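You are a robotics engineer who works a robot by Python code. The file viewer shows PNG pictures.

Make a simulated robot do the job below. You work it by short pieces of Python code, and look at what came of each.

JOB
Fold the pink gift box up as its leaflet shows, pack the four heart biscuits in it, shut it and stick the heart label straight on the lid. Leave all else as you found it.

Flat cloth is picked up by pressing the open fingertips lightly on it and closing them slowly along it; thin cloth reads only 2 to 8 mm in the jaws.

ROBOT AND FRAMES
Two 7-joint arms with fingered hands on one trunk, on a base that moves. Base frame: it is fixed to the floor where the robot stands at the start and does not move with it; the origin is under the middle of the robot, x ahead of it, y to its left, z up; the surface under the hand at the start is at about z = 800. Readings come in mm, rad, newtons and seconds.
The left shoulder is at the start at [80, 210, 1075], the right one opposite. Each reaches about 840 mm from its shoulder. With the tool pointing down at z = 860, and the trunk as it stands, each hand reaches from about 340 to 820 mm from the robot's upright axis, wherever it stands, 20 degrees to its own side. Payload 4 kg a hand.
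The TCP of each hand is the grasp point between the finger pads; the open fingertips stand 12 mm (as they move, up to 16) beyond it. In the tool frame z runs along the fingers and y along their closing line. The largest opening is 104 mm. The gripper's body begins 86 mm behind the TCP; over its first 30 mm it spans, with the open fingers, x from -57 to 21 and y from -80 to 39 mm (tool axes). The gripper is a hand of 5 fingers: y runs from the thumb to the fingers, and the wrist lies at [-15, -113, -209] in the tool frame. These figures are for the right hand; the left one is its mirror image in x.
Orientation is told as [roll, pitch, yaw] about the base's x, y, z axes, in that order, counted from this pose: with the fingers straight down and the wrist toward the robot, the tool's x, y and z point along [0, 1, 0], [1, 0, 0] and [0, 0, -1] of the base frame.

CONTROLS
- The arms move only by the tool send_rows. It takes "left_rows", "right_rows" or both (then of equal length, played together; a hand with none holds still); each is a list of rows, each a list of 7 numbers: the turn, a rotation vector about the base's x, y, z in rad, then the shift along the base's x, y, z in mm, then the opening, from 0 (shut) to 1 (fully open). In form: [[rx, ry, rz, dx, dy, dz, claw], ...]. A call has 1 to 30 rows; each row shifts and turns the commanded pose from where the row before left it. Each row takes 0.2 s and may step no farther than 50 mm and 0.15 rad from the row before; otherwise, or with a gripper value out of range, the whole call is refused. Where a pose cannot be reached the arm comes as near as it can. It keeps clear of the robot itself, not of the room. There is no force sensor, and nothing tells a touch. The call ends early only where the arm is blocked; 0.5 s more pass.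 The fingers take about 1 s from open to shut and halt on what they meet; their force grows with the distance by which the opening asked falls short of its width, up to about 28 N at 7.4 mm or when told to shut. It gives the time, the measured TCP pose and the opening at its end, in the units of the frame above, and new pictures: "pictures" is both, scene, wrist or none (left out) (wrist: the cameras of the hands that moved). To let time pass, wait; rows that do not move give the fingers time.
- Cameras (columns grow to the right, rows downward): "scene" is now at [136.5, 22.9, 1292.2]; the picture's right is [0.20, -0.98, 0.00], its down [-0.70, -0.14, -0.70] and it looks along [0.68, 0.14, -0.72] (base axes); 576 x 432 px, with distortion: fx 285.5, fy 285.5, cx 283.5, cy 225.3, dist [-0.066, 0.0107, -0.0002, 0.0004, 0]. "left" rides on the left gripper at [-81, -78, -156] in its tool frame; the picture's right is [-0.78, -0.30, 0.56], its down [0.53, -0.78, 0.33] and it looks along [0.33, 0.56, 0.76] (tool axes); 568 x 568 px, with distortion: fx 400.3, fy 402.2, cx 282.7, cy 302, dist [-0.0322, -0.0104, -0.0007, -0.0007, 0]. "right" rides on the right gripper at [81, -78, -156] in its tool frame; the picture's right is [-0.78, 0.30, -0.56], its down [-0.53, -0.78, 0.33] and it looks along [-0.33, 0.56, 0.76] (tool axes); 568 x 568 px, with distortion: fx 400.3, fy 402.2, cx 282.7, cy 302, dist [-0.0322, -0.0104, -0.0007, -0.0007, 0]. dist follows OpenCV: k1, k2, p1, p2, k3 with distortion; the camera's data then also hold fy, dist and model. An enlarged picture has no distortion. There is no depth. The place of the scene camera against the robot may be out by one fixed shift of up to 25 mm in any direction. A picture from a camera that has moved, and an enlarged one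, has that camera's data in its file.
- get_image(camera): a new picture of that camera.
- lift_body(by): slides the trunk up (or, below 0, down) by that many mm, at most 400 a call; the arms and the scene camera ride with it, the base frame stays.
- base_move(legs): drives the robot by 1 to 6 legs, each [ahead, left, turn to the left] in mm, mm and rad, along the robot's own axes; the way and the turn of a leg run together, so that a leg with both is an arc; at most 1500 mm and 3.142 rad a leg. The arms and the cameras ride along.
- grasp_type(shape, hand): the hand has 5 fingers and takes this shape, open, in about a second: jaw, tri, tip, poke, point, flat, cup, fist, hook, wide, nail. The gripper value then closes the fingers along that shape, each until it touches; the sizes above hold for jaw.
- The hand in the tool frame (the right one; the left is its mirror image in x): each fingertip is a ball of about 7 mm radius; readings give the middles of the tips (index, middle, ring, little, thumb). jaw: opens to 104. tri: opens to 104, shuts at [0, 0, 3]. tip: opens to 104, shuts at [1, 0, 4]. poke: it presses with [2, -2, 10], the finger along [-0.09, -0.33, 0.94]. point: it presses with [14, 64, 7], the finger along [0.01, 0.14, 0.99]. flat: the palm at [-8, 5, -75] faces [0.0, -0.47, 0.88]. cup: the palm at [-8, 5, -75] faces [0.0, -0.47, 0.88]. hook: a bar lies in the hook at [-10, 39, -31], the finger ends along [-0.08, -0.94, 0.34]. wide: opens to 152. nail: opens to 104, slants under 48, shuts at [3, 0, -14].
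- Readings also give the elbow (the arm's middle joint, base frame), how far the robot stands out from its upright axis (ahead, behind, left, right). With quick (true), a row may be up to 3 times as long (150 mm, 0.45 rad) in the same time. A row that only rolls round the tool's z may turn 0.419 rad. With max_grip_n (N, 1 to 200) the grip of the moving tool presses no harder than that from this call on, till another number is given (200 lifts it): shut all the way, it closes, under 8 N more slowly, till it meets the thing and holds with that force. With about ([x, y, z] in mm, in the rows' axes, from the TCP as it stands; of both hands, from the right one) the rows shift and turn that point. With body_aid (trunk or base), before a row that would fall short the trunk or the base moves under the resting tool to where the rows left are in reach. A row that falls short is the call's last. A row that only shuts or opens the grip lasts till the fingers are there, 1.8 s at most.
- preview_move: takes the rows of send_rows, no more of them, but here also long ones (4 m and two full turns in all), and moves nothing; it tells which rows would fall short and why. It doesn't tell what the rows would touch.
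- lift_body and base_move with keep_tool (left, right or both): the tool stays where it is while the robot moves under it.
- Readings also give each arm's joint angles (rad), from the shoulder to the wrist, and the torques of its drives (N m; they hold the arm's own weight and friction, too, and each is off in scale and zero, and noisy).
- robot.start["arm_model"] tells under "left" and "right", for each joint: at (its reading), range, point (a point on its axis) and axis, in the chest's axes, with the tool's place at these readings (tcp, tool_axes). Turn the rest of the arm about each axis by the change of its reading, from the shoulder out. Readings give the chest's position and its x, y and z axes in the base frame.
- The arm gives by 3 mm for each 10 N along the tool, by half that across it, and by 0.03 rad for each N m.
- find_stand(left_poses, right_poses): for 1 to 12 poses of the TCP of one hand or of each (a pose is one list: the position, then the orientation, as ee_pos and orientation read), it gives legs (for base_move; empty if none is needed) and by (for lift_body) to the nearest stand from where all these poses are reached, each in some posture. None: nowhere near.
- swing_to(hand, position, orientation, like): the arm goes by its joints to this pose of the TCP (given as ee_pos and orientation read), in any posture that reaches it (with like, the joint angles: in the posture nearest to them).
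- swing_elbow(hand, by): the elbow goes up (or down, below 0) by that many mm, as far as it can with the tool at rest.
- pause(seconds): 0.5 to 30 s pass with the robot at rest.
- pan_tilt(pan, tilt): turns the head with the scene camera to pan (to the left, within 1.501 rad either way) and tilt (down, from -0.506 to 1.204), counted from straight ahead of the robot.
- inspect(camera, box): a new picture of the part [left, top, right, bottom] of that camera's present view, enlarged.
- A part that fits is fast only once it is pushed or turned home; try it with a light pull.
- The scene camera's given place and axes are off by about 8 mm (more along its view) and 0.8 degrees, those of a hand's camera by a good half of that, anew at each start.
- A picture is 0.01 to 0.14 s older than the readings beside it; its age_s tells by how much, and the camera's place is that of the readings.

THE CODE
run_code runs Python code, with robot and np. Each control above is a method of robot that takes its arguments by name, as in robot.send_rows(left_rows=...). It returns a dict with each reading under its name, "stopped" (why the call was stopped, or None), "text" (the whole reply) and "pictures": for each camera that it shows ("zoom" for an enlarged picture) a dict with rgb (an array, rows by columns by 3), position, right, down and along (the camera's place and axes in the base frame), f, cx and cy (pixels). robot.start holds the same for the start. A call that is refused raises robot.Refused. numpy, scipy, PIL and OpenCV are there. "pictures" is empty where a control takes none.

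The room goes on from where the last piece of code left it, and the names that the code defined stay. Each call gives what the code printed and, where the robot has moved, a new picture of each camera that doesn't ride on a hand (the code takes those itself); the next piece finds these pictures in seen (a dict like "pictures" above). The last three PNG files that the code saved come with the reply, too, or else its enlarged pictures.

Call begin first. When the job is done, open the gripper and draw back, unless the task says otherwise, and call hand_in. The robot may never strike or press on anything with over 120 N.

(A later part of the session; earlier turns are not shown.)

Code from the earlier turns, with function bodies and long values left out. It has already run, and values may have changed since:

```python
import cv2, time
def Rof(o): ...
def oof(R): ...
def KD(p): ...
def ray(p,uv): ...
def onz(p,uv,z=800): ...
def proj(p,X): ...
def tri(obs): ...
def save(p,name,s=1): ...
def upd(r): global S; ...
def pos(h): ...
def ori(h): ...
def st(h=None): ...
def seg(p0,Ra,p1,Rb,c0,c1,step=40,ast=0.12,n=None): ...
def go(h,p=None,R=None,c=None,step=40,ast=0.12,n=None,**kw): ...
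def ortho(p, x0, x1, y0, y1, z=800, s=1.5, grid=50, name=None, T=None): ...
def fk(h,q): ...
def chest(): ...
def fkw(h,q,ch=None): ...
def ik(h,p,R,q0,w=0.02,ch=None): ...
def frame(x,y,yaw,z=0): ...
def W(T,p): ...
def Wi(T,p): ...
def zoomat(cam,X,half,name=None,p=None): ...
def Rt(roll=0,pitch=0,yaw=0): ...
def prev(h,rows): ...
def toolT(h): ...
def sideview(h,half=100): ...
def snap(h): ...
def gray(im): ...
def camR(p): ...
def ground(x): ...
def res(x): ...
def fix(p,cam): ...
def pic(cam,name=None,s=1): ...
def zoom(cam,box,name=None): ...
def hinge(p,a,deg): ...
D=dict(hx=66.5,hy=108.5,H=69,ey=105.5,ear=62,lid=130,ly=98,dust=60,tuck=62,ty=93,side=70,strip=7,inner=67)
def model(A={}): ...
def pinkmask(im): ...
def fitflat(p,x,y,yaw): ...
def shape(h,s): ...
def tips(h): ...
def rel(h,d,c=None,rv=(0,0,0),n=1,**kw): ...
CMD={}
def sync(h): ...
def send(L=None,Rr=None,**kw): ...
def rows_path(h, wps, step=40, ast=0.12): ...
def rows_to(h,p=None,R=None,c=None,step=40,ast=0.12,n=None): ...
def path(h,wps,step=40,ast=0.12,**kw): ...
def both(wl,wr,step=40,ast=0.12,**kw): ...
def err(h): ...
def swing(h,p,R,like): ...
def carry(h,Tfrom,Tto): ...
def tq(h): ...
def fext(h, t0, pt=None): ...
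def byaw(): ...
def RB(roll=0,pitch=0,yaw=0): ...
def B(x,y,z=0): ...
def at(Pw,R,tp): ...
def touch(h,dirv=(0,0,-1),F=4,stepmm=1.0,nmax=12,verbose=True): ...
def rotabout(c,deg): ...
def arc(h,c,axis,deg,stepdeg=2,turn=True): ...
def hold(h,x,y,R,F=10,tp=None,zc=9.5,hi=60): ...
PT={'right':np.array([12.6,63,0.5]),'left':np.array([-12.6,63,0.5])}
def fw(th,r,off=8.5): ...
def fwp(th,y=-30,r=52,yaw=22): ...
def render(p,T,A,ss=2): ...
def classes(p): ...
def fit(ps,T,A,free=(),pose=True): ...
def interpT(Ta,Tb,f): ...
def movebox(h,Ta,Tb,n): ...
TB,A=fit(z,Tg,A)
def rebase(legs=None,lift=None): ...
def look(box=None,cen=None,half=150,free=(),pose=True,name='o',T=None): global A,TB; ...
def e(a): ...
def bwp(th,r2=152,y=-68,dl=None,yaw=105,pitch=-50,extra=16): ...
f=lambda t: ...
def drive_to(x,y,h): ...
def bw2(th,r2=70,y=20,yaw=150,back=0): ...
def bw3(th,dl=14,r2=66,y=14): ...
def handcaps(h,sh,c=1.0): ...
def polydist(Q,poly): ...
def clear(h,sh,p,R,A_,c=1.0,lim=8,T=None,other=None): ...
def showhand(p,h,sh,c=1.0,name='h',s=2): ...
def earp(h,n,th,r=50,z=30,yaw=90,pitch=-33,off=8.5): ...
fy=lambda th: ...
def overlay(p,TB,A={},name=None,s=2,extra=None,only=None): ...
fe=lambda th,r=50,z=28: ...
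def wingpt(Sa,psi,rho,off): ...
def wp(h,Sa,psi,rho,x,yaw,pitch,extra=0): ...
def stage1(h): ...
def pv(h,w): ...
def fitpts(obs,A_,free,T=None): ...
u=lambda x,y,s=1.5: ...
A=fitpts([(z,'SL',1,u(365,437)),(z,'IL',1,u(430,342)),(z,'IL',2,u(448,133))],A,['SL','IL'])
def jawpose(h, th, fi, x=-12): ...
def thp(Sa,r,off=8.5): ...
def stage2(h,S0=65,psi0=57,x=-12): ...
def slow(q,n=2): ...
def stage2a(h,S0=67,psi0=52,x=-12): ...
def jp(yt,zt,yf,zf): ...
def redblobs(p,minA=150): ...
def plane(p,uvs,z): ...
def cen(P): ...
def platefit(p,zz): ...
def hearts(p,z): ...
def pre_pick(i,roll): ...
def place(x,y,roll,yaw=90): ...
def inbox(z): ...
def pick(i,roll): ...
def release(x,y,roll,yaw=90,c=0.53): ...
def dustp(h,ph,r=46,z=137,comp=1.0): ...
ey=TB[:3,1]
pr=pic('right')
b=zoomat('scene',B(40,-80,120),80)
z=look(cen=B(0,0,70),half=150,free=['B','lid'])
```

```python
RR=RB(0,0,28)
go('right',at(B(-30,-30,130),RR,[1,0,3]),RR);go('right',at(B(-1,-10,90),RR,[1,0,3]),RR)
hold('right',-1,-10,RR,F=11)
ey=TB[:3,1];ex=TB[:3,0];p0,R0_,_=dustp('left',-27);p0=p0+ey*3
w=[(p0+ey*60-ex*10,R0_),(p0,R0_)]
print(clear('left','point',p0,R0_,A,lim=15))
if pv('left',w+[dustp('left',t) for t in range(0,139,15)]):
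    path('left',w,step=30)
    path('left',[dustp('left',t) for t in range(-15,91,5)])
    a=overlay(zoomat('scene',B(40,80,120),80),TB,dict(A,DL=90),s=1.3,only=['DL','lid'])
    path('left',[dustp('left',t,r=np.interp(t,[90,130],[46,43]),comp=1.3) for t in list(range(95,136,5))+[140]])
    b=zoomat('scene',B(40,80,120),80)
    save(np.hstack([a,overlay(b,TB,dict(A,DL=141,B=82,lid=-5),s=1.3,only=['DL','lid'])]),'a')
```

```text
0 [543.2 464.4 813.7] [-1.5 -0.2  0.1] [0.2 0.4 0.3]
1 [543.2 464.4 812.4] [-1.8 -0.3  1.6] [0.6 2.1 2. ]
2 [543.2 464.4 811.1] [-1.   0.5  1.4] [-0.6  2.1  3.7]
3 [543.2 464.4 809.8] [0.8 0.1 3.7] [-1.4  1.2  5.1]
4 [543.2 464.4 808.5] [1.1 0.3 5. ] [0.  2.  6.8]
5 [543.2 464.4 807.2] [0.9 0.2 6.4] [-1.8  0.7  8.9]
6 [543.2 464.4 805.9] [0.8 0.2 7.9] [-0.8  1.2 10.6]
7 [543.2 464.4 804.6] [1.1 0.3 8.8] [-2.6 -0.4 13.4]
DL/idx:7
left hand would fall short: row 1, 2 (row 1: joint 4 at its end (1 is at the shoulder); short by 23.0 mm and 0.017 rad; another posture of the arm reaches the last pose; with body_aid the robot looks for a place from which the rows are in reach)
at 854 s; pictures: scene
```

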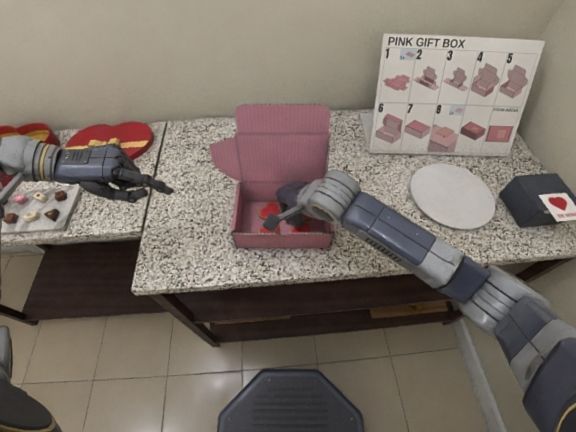

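```python
def dl(ph,r=46,comp=1.0):
    p,R,_=dustp('left',ph,r=r,comp=comp);tip=p+R@PT['left'];R=RB(0,-30,-np.interp(ph,[0,60,135],[72,68,52]));return (at(tip,R,PT['left']),R,None)
p0,R0_,_=dl(-30);p0=p0+ey*5
w=[(p0+ey*40,R0_),(p0,R0_)]
print(clear('left','point',p0,R0_,A,lim=15))
if pv('left',w+[dl(t) for t in range(0,139,15)]):
    path('left',[(CMD['left'][0]+[0,0,0],R0_)]+w,step=30)
    path('left',[dl(t) for t in range(-15,91,5)])
    a=overlay(zoomat('scene',B(40,80,120),80),TB,dict(A,DL=90),s=1.3,only=['DL','lid'])
    path('left',[dl(t,r=np.interp(t,[90,130],[46,43]),comp=1.3) for t in list(range(95,136,5))+[140]])
    b=zoomat('scene',B(40,80,120),80)
    save(np.hstack([a,overlay(b,TB,dict(A,DL=141,B=82,lid=-5),s=1.3,only=['DL','lid'])]),'a')
```

```text
DL/idx:3 DL/thumb:12
every row is in reach
at 865 s; pictures: scene, a.png
```

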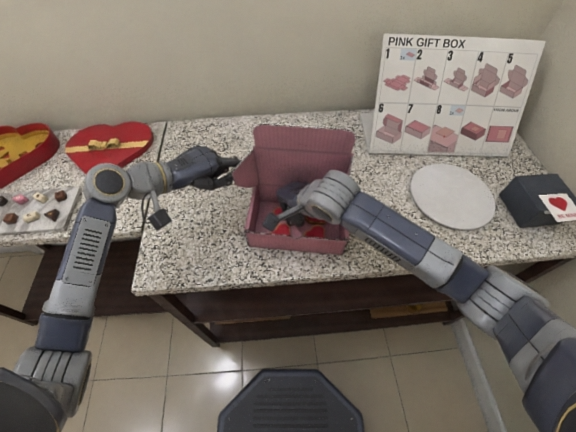

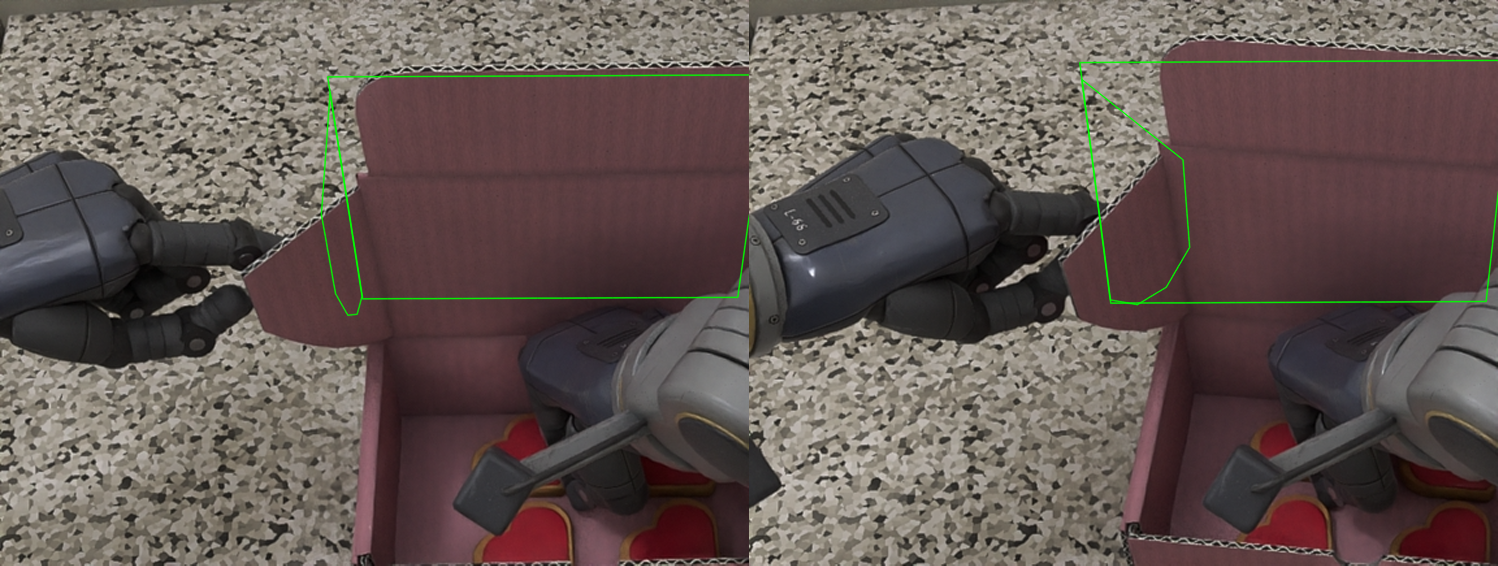

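```python
rel('left',ey*45,n=5);rel('left',ey*70+[0,0,10],n=4)
path('right',[(CMD['right'][0]+[0,0,50],),(CMD['right'][0]+[-30,0,115],),(B(-110,-260,170),RB(0,0,50))],step=20)
A.update(DL=15,lid=15)
z=look(cen=B(0,-20,70),half=140,free=['B','lid','DL'],T=TB@frame(-5,-30,-0.05));save(z,'z',2)
```

```text
pose [536.3 443.6] -4.55 {'B': 78.2, 'lid': 19.5, 'DL': 30.7} 2341
at 872 s; pictures: scene, o.png, z.png
```

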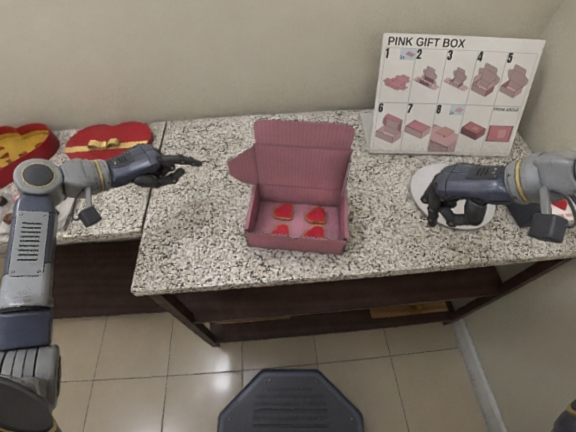

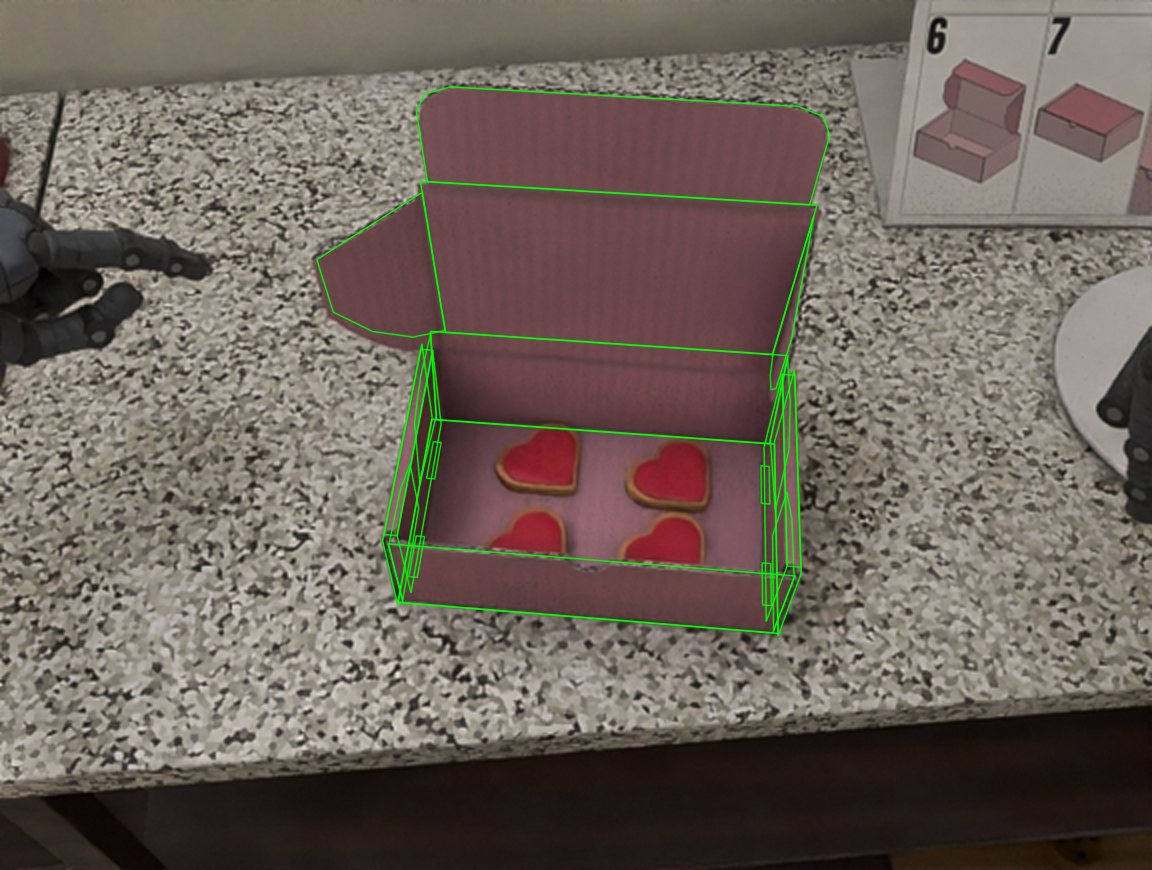

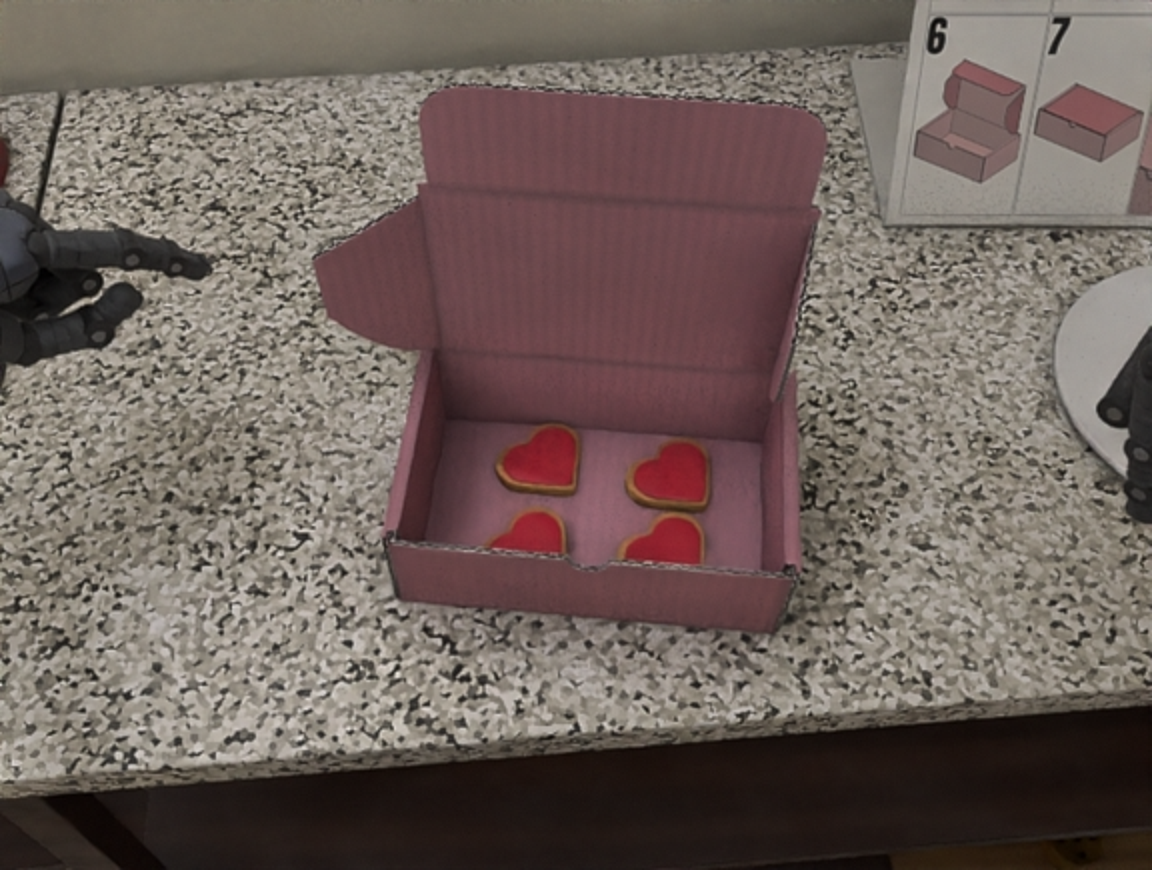

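```python
go('left',B(-30,300,170))
drive_to(72,450,-0.06)
A.update(B=89,lid=7,DL=32)
z=look(cen=B(0,0,70),half=150,free=['lid','DL'],name='o');inbox(z)
for x in (10,15,20):
    R=RB(0,0,28);p=at(B(x,-5,9),R,[1,0,3])
    print(x,clear('right','poke',p,R,dict(A,B=85,lid=3),lim=10),'|',clear('right','poke',p,R,A,lim=5))
```

```text
[69.7, 451.2, -0.058] [74.2, 451.2, 1186.8]
pose [539. 443.] -5.05 {'lid': 6.1, 'DL': 32.1} 2242
[ 29.8 -46.2] 39.0 1450
[33.  33.7] 39.0 1450
10 base/idx:1 lid/palm:10 table/idx:3 | base/idx:1 lid/palm:0 table/idx:3
15 base/idx:1 B/lit:6 B/ring:7 lid/lit:8 lid/palm:5 table/idx:3 | base/idx:1 B/lit:2 B/ring:4 lid/lit:3 lid/palm:-5 lid/ring:4 table/idx:3
20 base/idx:1 B/lit:1 B/mid:7 B/ring:2 lid/lit:3 lid/palm:-0 lid/ring:5 table/idx:3 | base/idx:1 B/lit:-3 B/mid:4 B/ring:-1 lid/lit:-1 lid/mid:5 lid/palm:-10 lid/ring:-1 table/idx:3
at 875 s; pictures: scene, o.png
```

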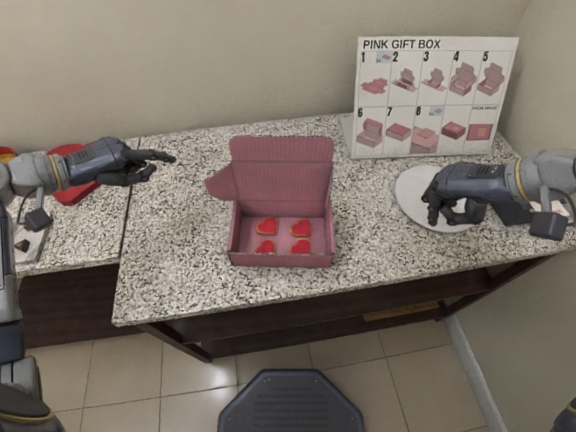

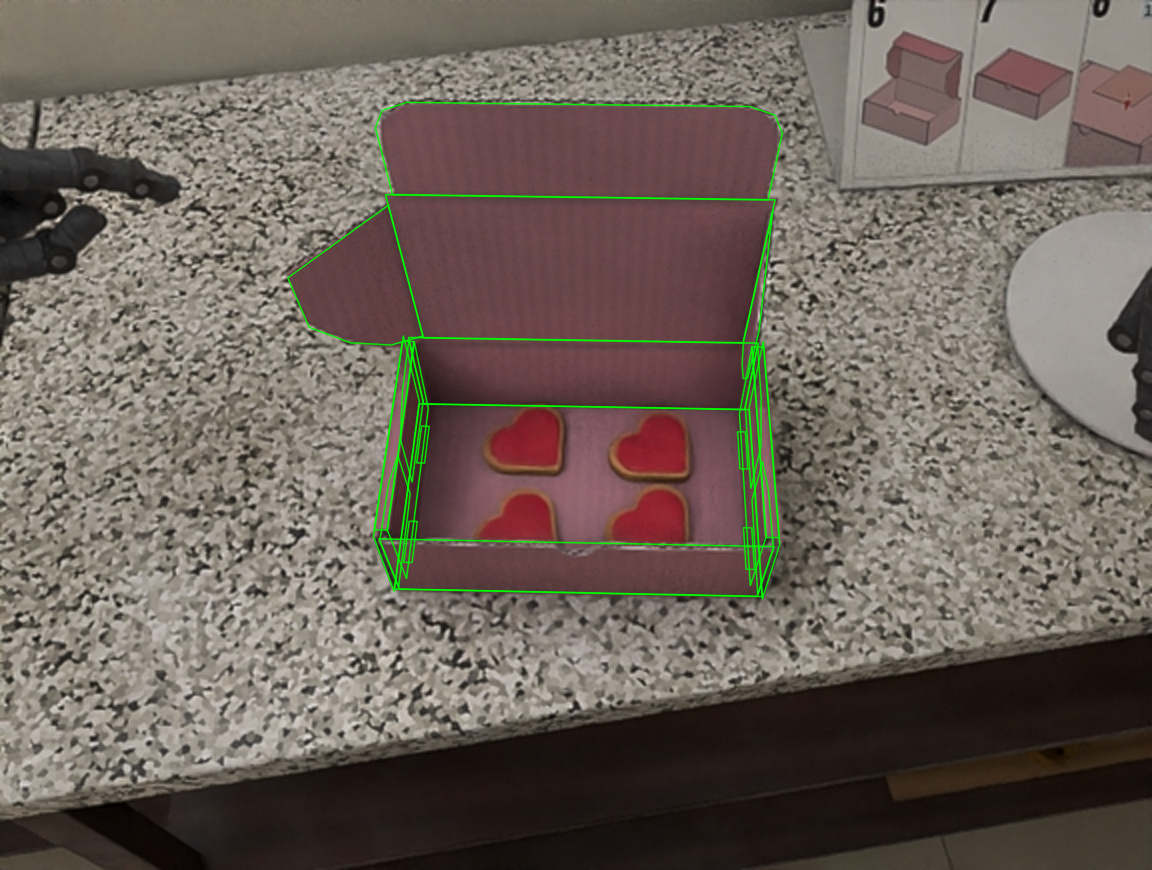

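```python
RR=RB(0,0,28);tp=[1,0,3]
path('right',[(at(B(-40,-30,130),RR,tp),RR),(at(B(-5,-4,80),RR,tp),),(at(B(0,-3,30),RR,tp),)],step=30)
path('right',[(at(B(21,-3,26),RR,tp),),(at(B(21,-3,9.5),RR,tp),)],step=6);touch('right',F=12,stepmm=1.3,verbose=False);print(err('right'))
z=look(cen=B(0,0,70),half=150,free=['B','lid','DL'],name='o',pose=False)
ey=TB[:3,1];ex=TB[:3,0]
```

```text
(array([0.8, 1.9, 8. ]), array([ 0.4, -0.4, -0. ]))
pose [539. 443.] -5.05 {'B': 87.9, 'lid': 2.7, 'DL': 35.3} 5965
at 884 s; pictures: scene, o.png
```

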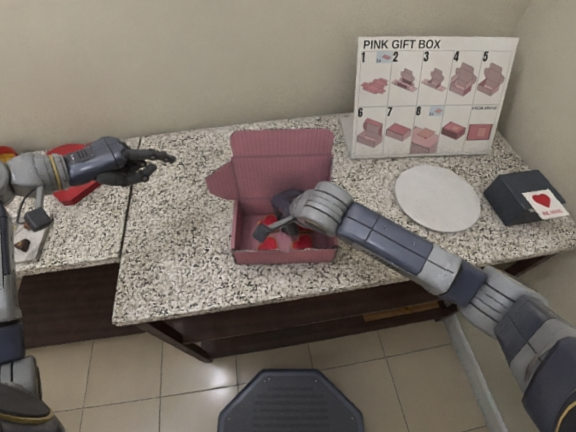

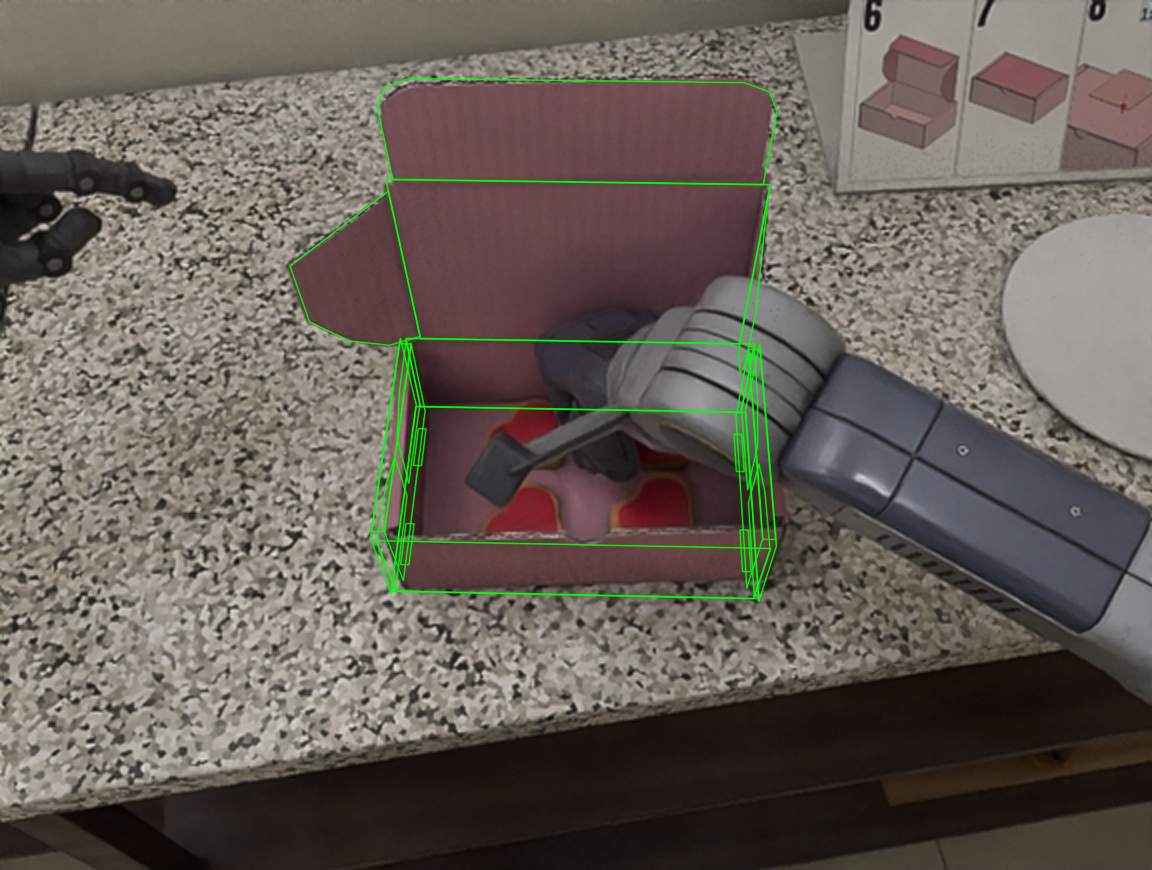

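```python
A.update(B=89,lid=6)
z=look(cen=B(0,0,70),half=150,free=['lid','DL'],name='o',T=TB@frame(8,-3,0.03));print(Wi(TB,tips('right')[0]))
ey=TB[:3,1];ex=TB[:3,0]
go('left',B(20,260,130),RB(0,-25,-90));p=pic('left');zz=zoomat('left',B(62,105,85),60,'z',p)
```

```text
pose [546.  439.4] -1.88 {'lid': 3.4, 'DL': 30.1} 4840
[13.4  1.5  9.3]
at 885 s; pictures: scene, o.png, z.png
```

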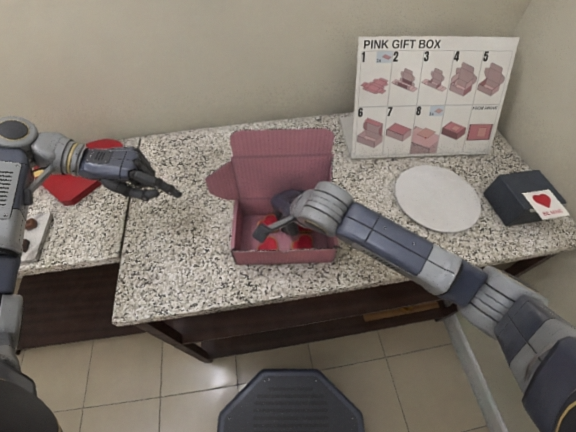

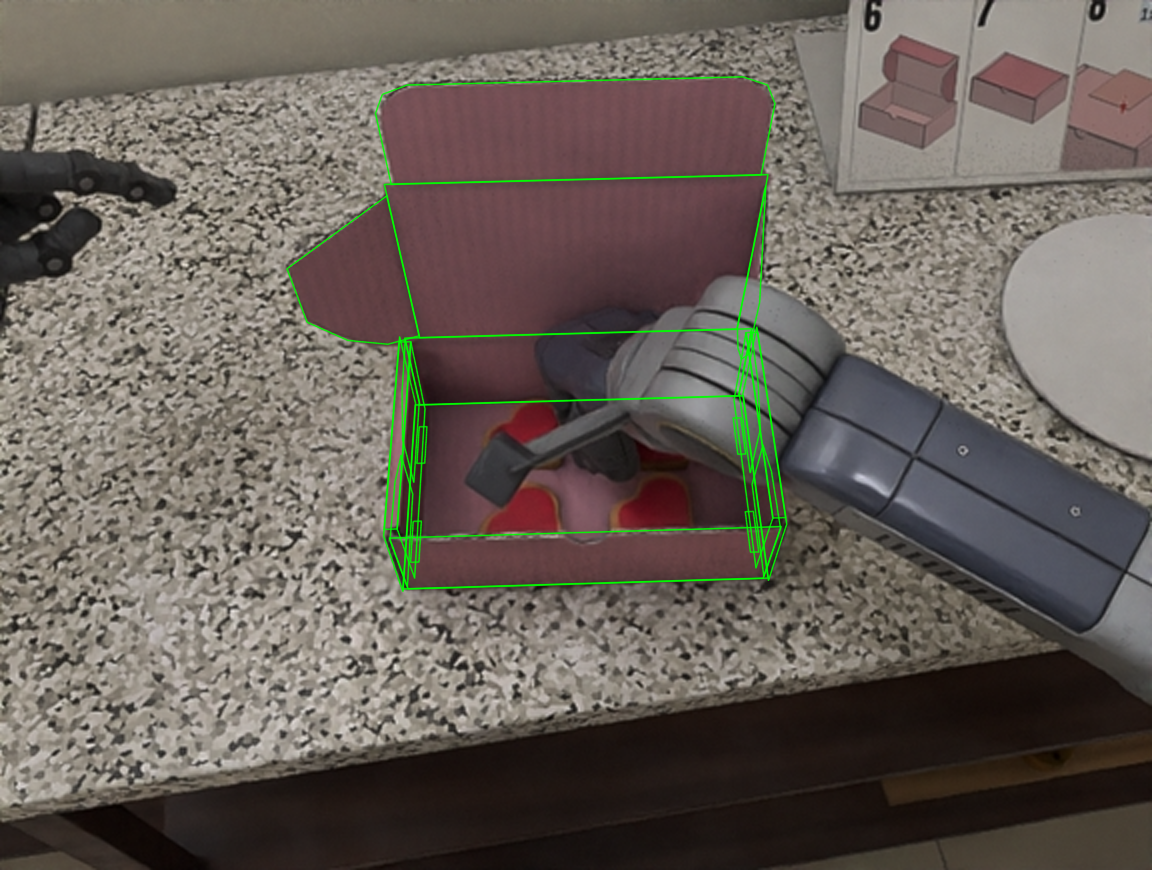

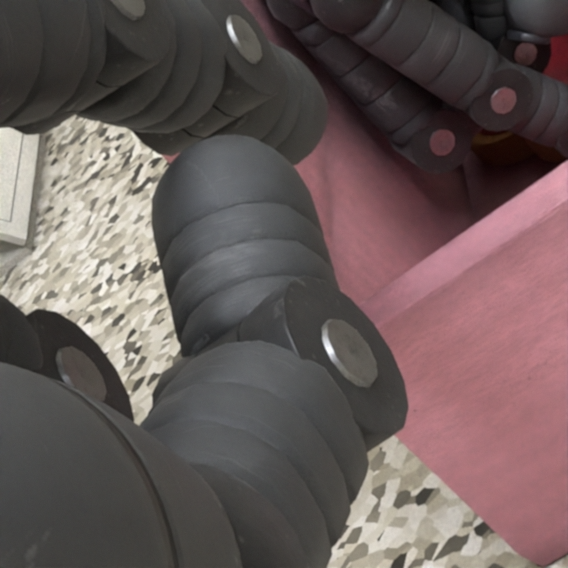

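```python
go('left',B(75,270,125),RB(0,-25,-85));p=pic('left');a=zoomat('left',B(60,105,85),55,None,p)
b=zoomat('scene',B(60,105,80),30)
save(a,'a',1.3);save(b,'b',1.5)
```

```text
at 886 s; pictures: scene, a.png, b.png
```

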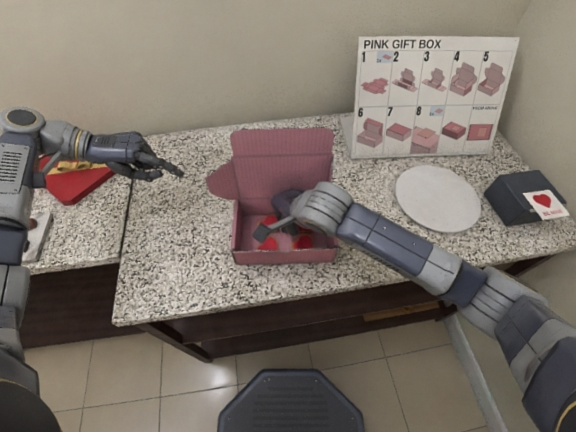

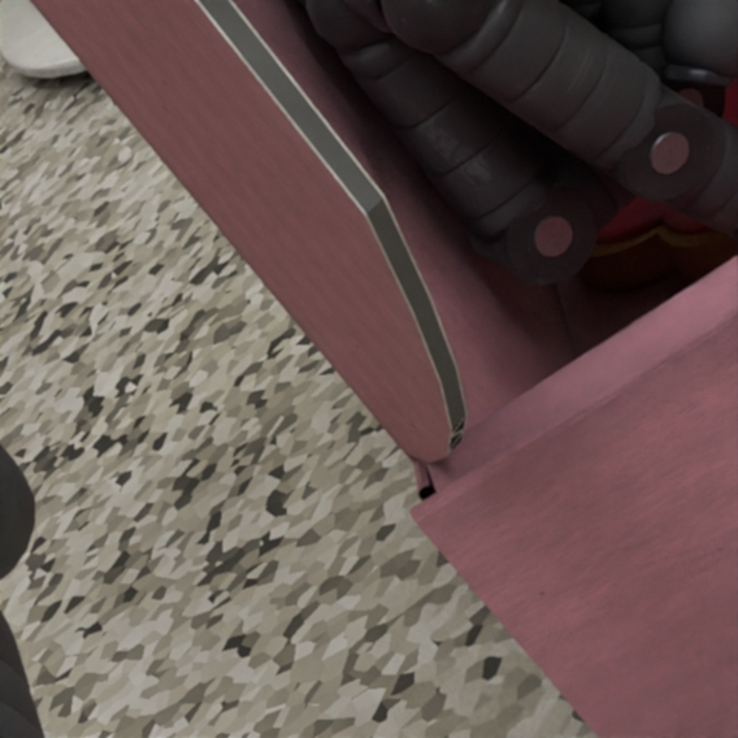

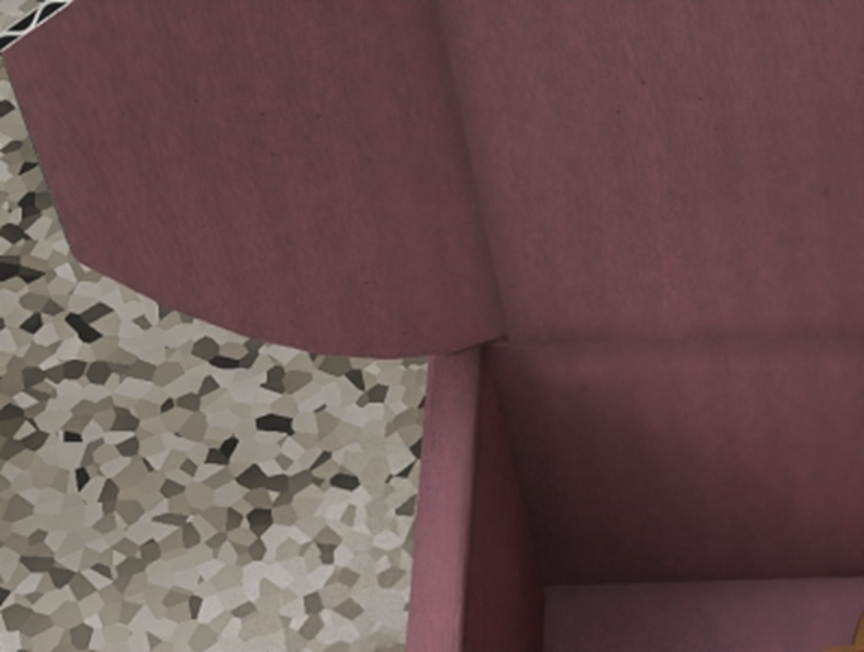

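```python
def dl(ph,r=47):
    a=np.radians(ph);off=8.5;dx=np.cos(a)*(6 if ph<90 else 22)
    x=65-r*np.sin(a)+off*np.cos(a)-dx;y=96.5+r*np.cos(a)+off*np.sin(a)
    R=RB(0,-25,-np.interp(ph,[50,90,140],[98,85,58]));return (at(B(x,y,140),R,PT['left']),R,None)
for ph in (20,40,60,90,120,140): print(ph,clear('left','point',*dl(ph)[:2],dict(A,DL=max(ph,30)),other=('right','poke',pos('right'),ori('right'))))
p0,R0_,_=dl(15)
w=[(p0+ey*35,R0_),(p0,R0_)]
if pv('left',w+[dl(t) for t in range(30,141,15)]):
    path('left',w,step=25);t0=tq('left')
    path('left',[dl(t) for t in range(20,56,5)]);print(fext('left',t0))
    a=overlay(zoomat('scene',B(40,80,110),80),TB,dict(A,DL=55),s=1.3,only=['DL','lid','base'])
    save(a,'a');pic('left','l');
```

```text
20 DL/idx:4
40 DL/idx:-3
60 DL/idx:-1
90 DL/idx:0
120 DL/idx:-5
140 DL/idx:-8
every row is in reach
[0.3 2.8 0. ]
at 890 s; pictures: scene, a.png, l.png
```

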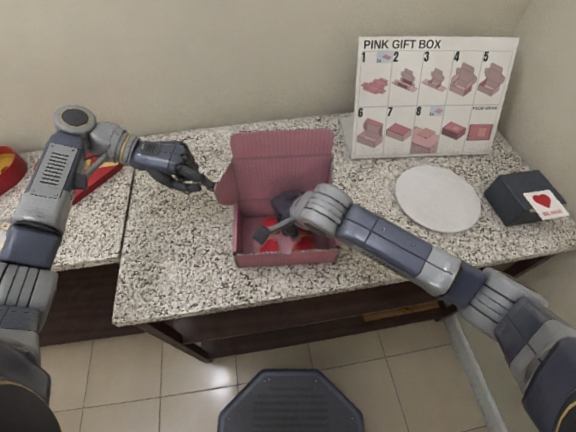

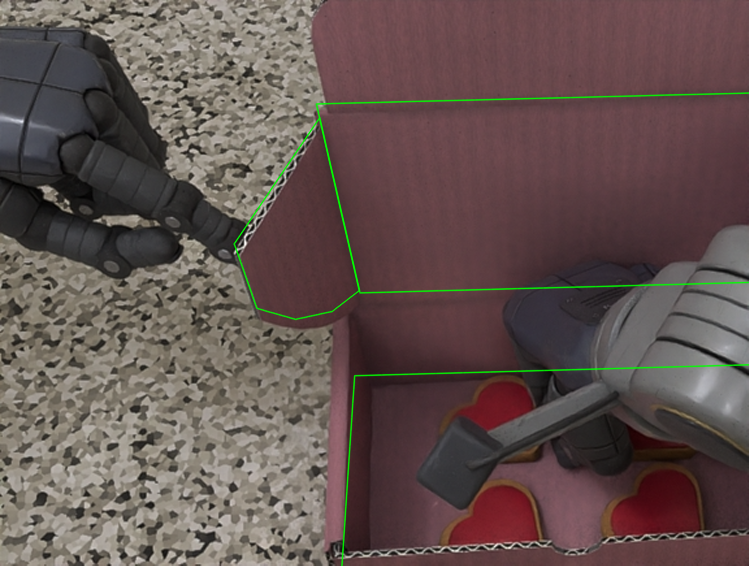

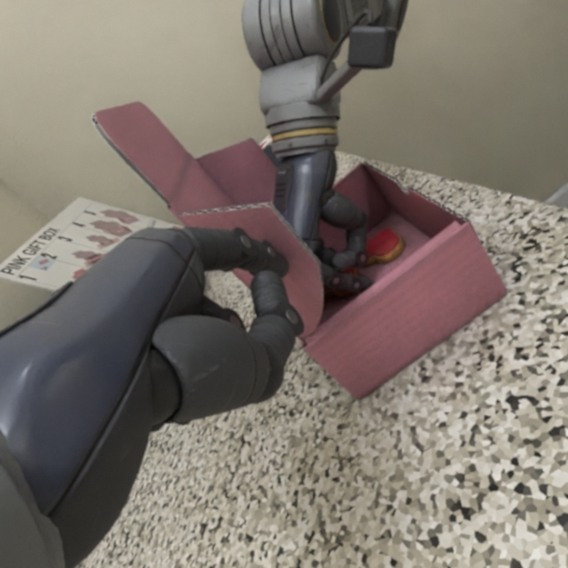

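```python
A.update(DL=55)
z=look(cen=B(0,0,70),half=150,free=['lid','DL'],name=None)
path('left',[dl(t) for t in range(60,96,5)]);print(fext('left',t0))
A.update(DL=95)
z=look(cen=B(0,0,70),half=150,free=['lid'],name=None)
overlay(zoomat('scene',B(40,60,110),90),TB,A,'a',s=1.5,only=['DL','lid','base','F']);pic('left','l');
```

```text
pose [543.4 437.9] 0.1 {'lid': 3.3, 'DL': 57.1} 4837
[-2.1  4.9  2.7]
pose [542.8 437.3] -0.23 {'lid': 3.8} 4960
at 892 s; pictures: scene, a.png, l.png
```

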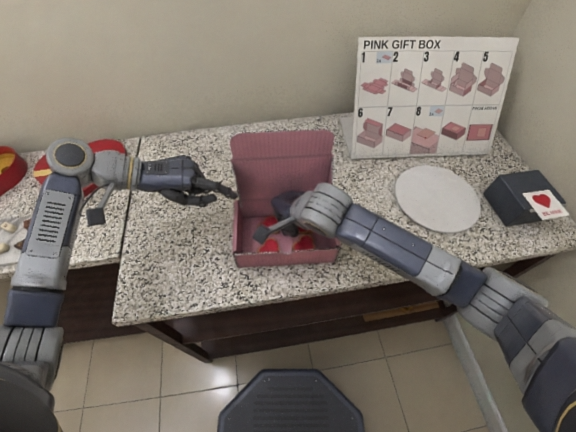

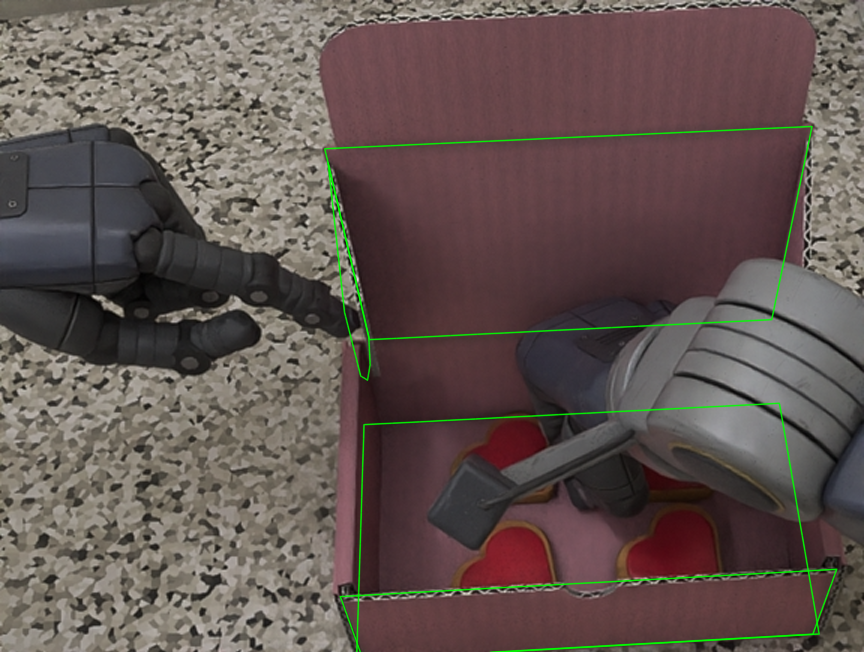

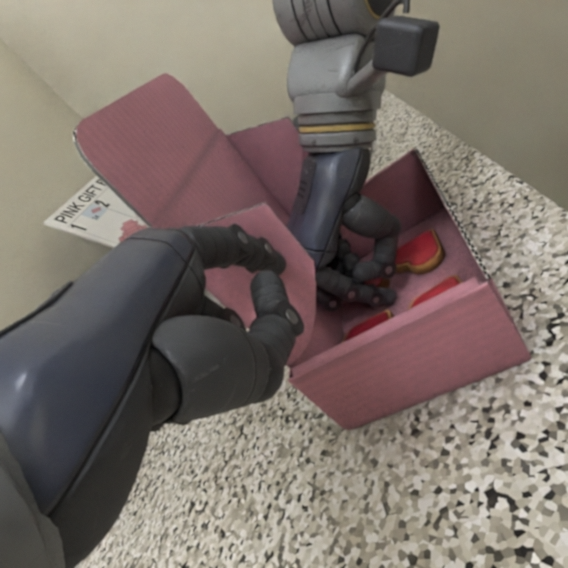

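```python
path('left',[dl(t,r=np.interp(t,[100,135],[46,43])) for t in range(100,141,5)]);print(fext('left',t0),Wi(TB,tips('left')[0]))
A2=dict(A,DL=138,B=84,lid=0)
b=zoomat('scene',B(40,60,110),90);overlay(b,TB,A2,'a',s=1.5,only=['DL','lid','base','F']);pic('left','l');
```

```text
[-8.6  9.6  5.1] [ 45.2  71.2 142.1]
at 894 s; pictures: scene, a.png, l.png
```

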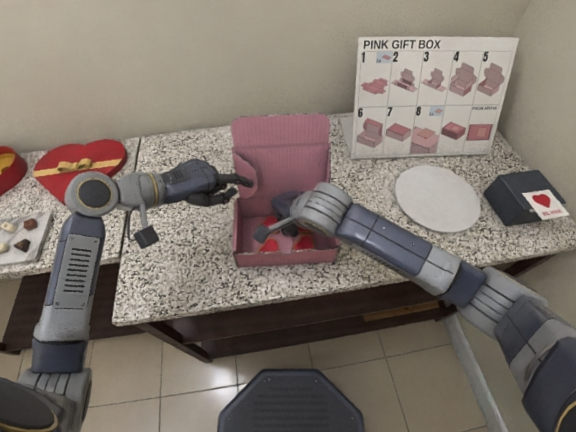

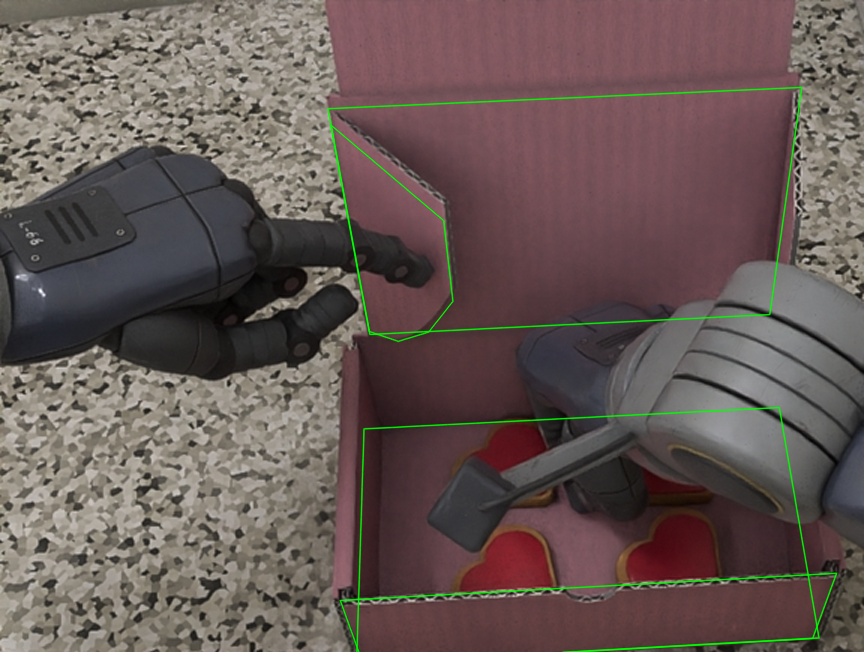

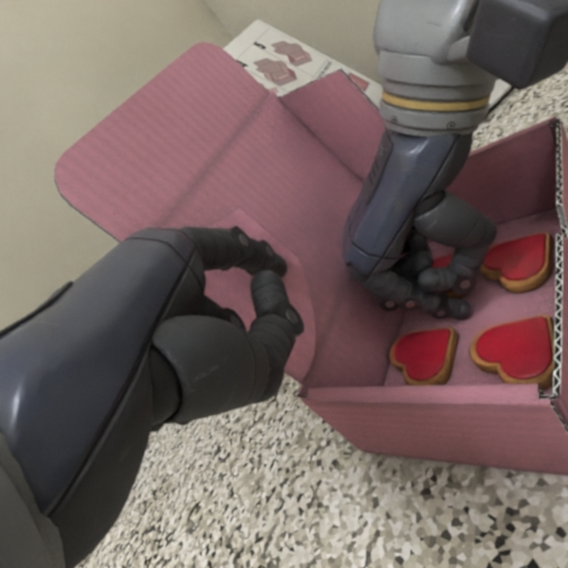

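```python
ex=TB[:3,0];ey=TB[:3,1]
rel('left',ex*5-ey*1,n=2)
path('left',[dl(t,r=43) for t in range(136,75,-8)]+[(dl(75)[0]+ey*80,)])
path('right',[(CMD['right'][0]+[0,0,25],),(CMD['right'][0]+[-18,0,60],),(CMD['right'][0]+[-50,0,115],),(B(-130,-260,170),RB(0,0,40))],step=20)
A.update(DL=96,DR=95,B=85,lid=4)
z=look(cen=B(0,0,90),half=130,free=['B','lid'],name='o');save(z,'z',2)
```

```text
pose [543.5 437.1] -0.42 {'B': 84.1, 'lid': -1.2} 3218
at 903 s; pictures: scene, o.png, z.png
```

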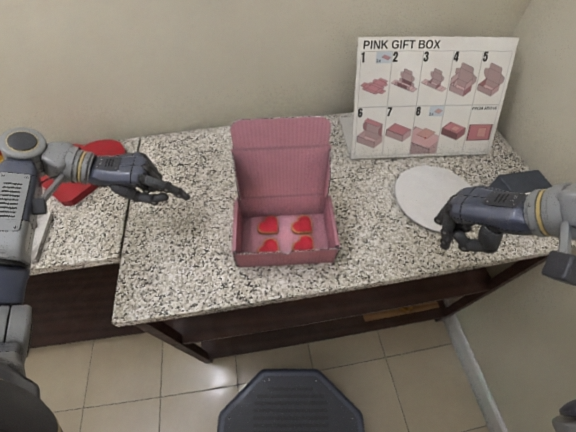

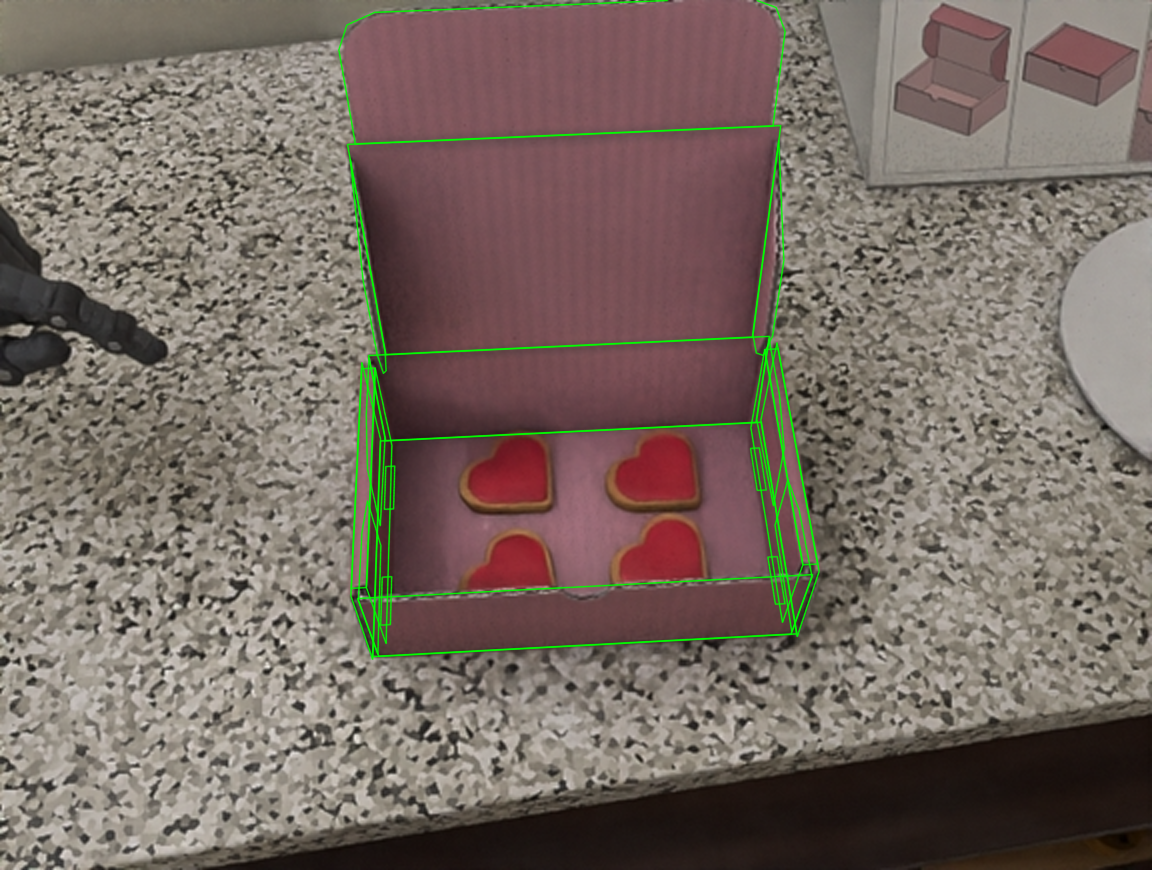

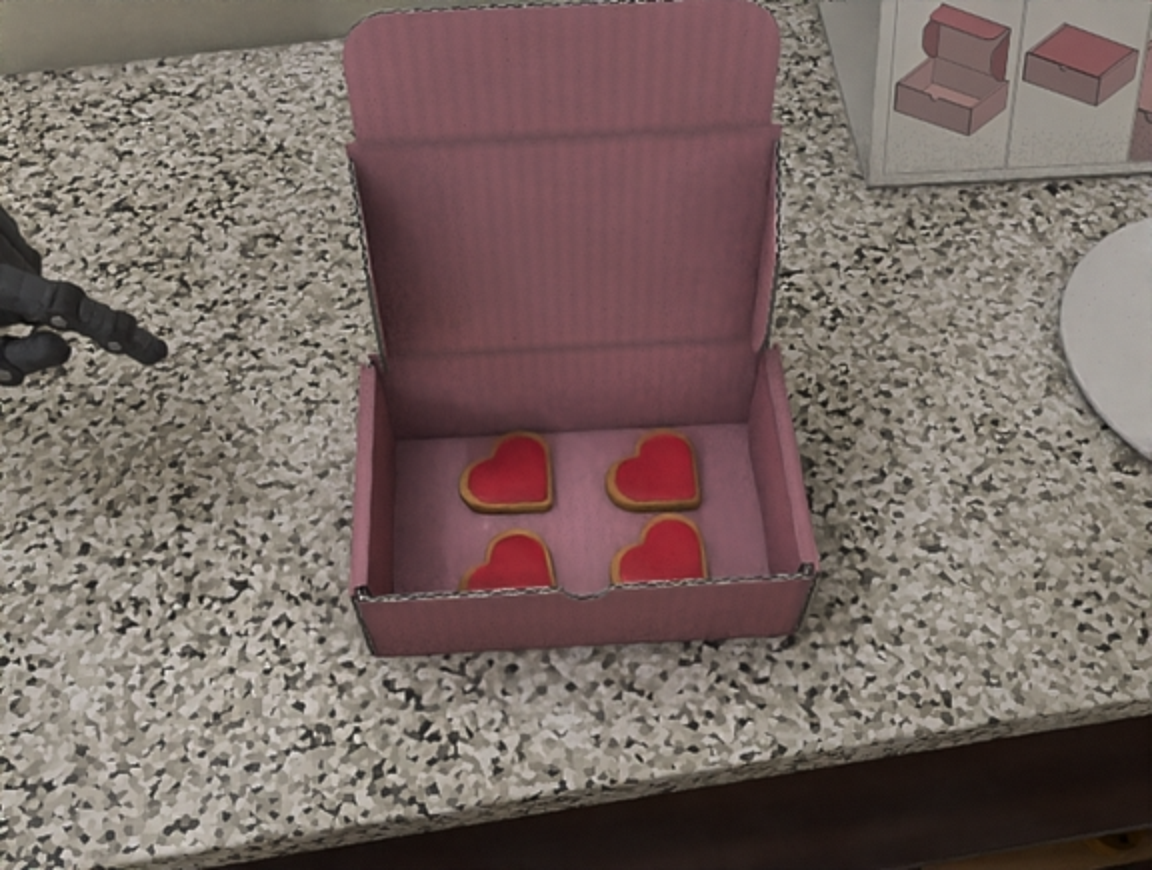

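```python
shape('right','tri');go('right',c=0.35,n=2)
go('right',B(-25,-190,130),RB(0,15,75));p=pic('right');ortho(p,-90,90,-125,125,z=7,s=4,grid=20,T=TB,name='o')
def hingept(Bdeg): return np.array([66.5,0])+69*e(Bdeg)
def lidpts(al,ta,rho,Bdeg=84):
    # al: lid elevation over the box (0 shut, 90 upright); ta: tuck fold
    h=hingept(Bdeg);c=h+130*e(180-al);return h,c,c+rho*e(180-al+ta)
def AA(al,ta,Bdeg=84): return dict(A,B=Bdeg,lid=180-al-Bdeg,T=ta)
def pinchp(al,ta,y=15,yaw=0):
    q=lidpts(al,ta,47)[2];pitch=max(al-ta-90,-60+(al-ta-30)*0.6) if al-ta<30 else al-ta-90
    R=RB(0,pitch,yaw);return (at(B(q[0],y,q[1]),R,[0,0,3]),R,None)
RS=RB(0,-45,-95);stop=lambda x:at(B(x,82,52),RS,PT['left'])
print(clear('left','point',stop(80),RS,AA(100,50)))
for ta in (0,30,60,90,110):
    p_,R_,_=pinchp(97+0.03*ta,ta);print(ta,np.degrees(oof(R_)[1]).round(),clear('right','tri',p_,R_,AA(97+0.03*ta,ta),c=0.02,lim=15,other=('left','point',stop(80),RS)))
pv('left',[(stop(100)+[0,60,60],RS),(stop(100),),(stop(79),)])
pv('right',[(B(-60,-100,300),RB(0,0,20)),(pinchp(97,0)[0]+[0,0,50],pinchp(97,0)[1])]+[pinchp(97+0.03*t,t) for t in range(0,111,10)])
```

```text
B/idx:-0 BL/idx:1 lid/idx:0 DL/idx:1 SL/idx:6
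0 7.0 T/idx:-0 T/mid:-0 T/thumb:-0
30 -22.0 T/idx:-0 T/mid:-0 T/thumb:-0
60 -51.0 T/idx:-0 T/mid:-0 T/thumb:-0
90 -72.0 T/idx:-0 T/mid:-0 T/thumb:-0
110 -84.0 T/idx:-1 T/mid:-1 T/thumb:-1
left hand would fall short: row 1, 2, 3 (row 1: joint 4 at its end (1 is at the shoulder); short by 16.0 mm and 0.052 rad; the last pose is in reach with the trunk moved by -150.0 mm; with body_aid the robot looks for a place from which the rows are in reach)
every row is in reach
at 908 s; pictures: scene, o.png
```

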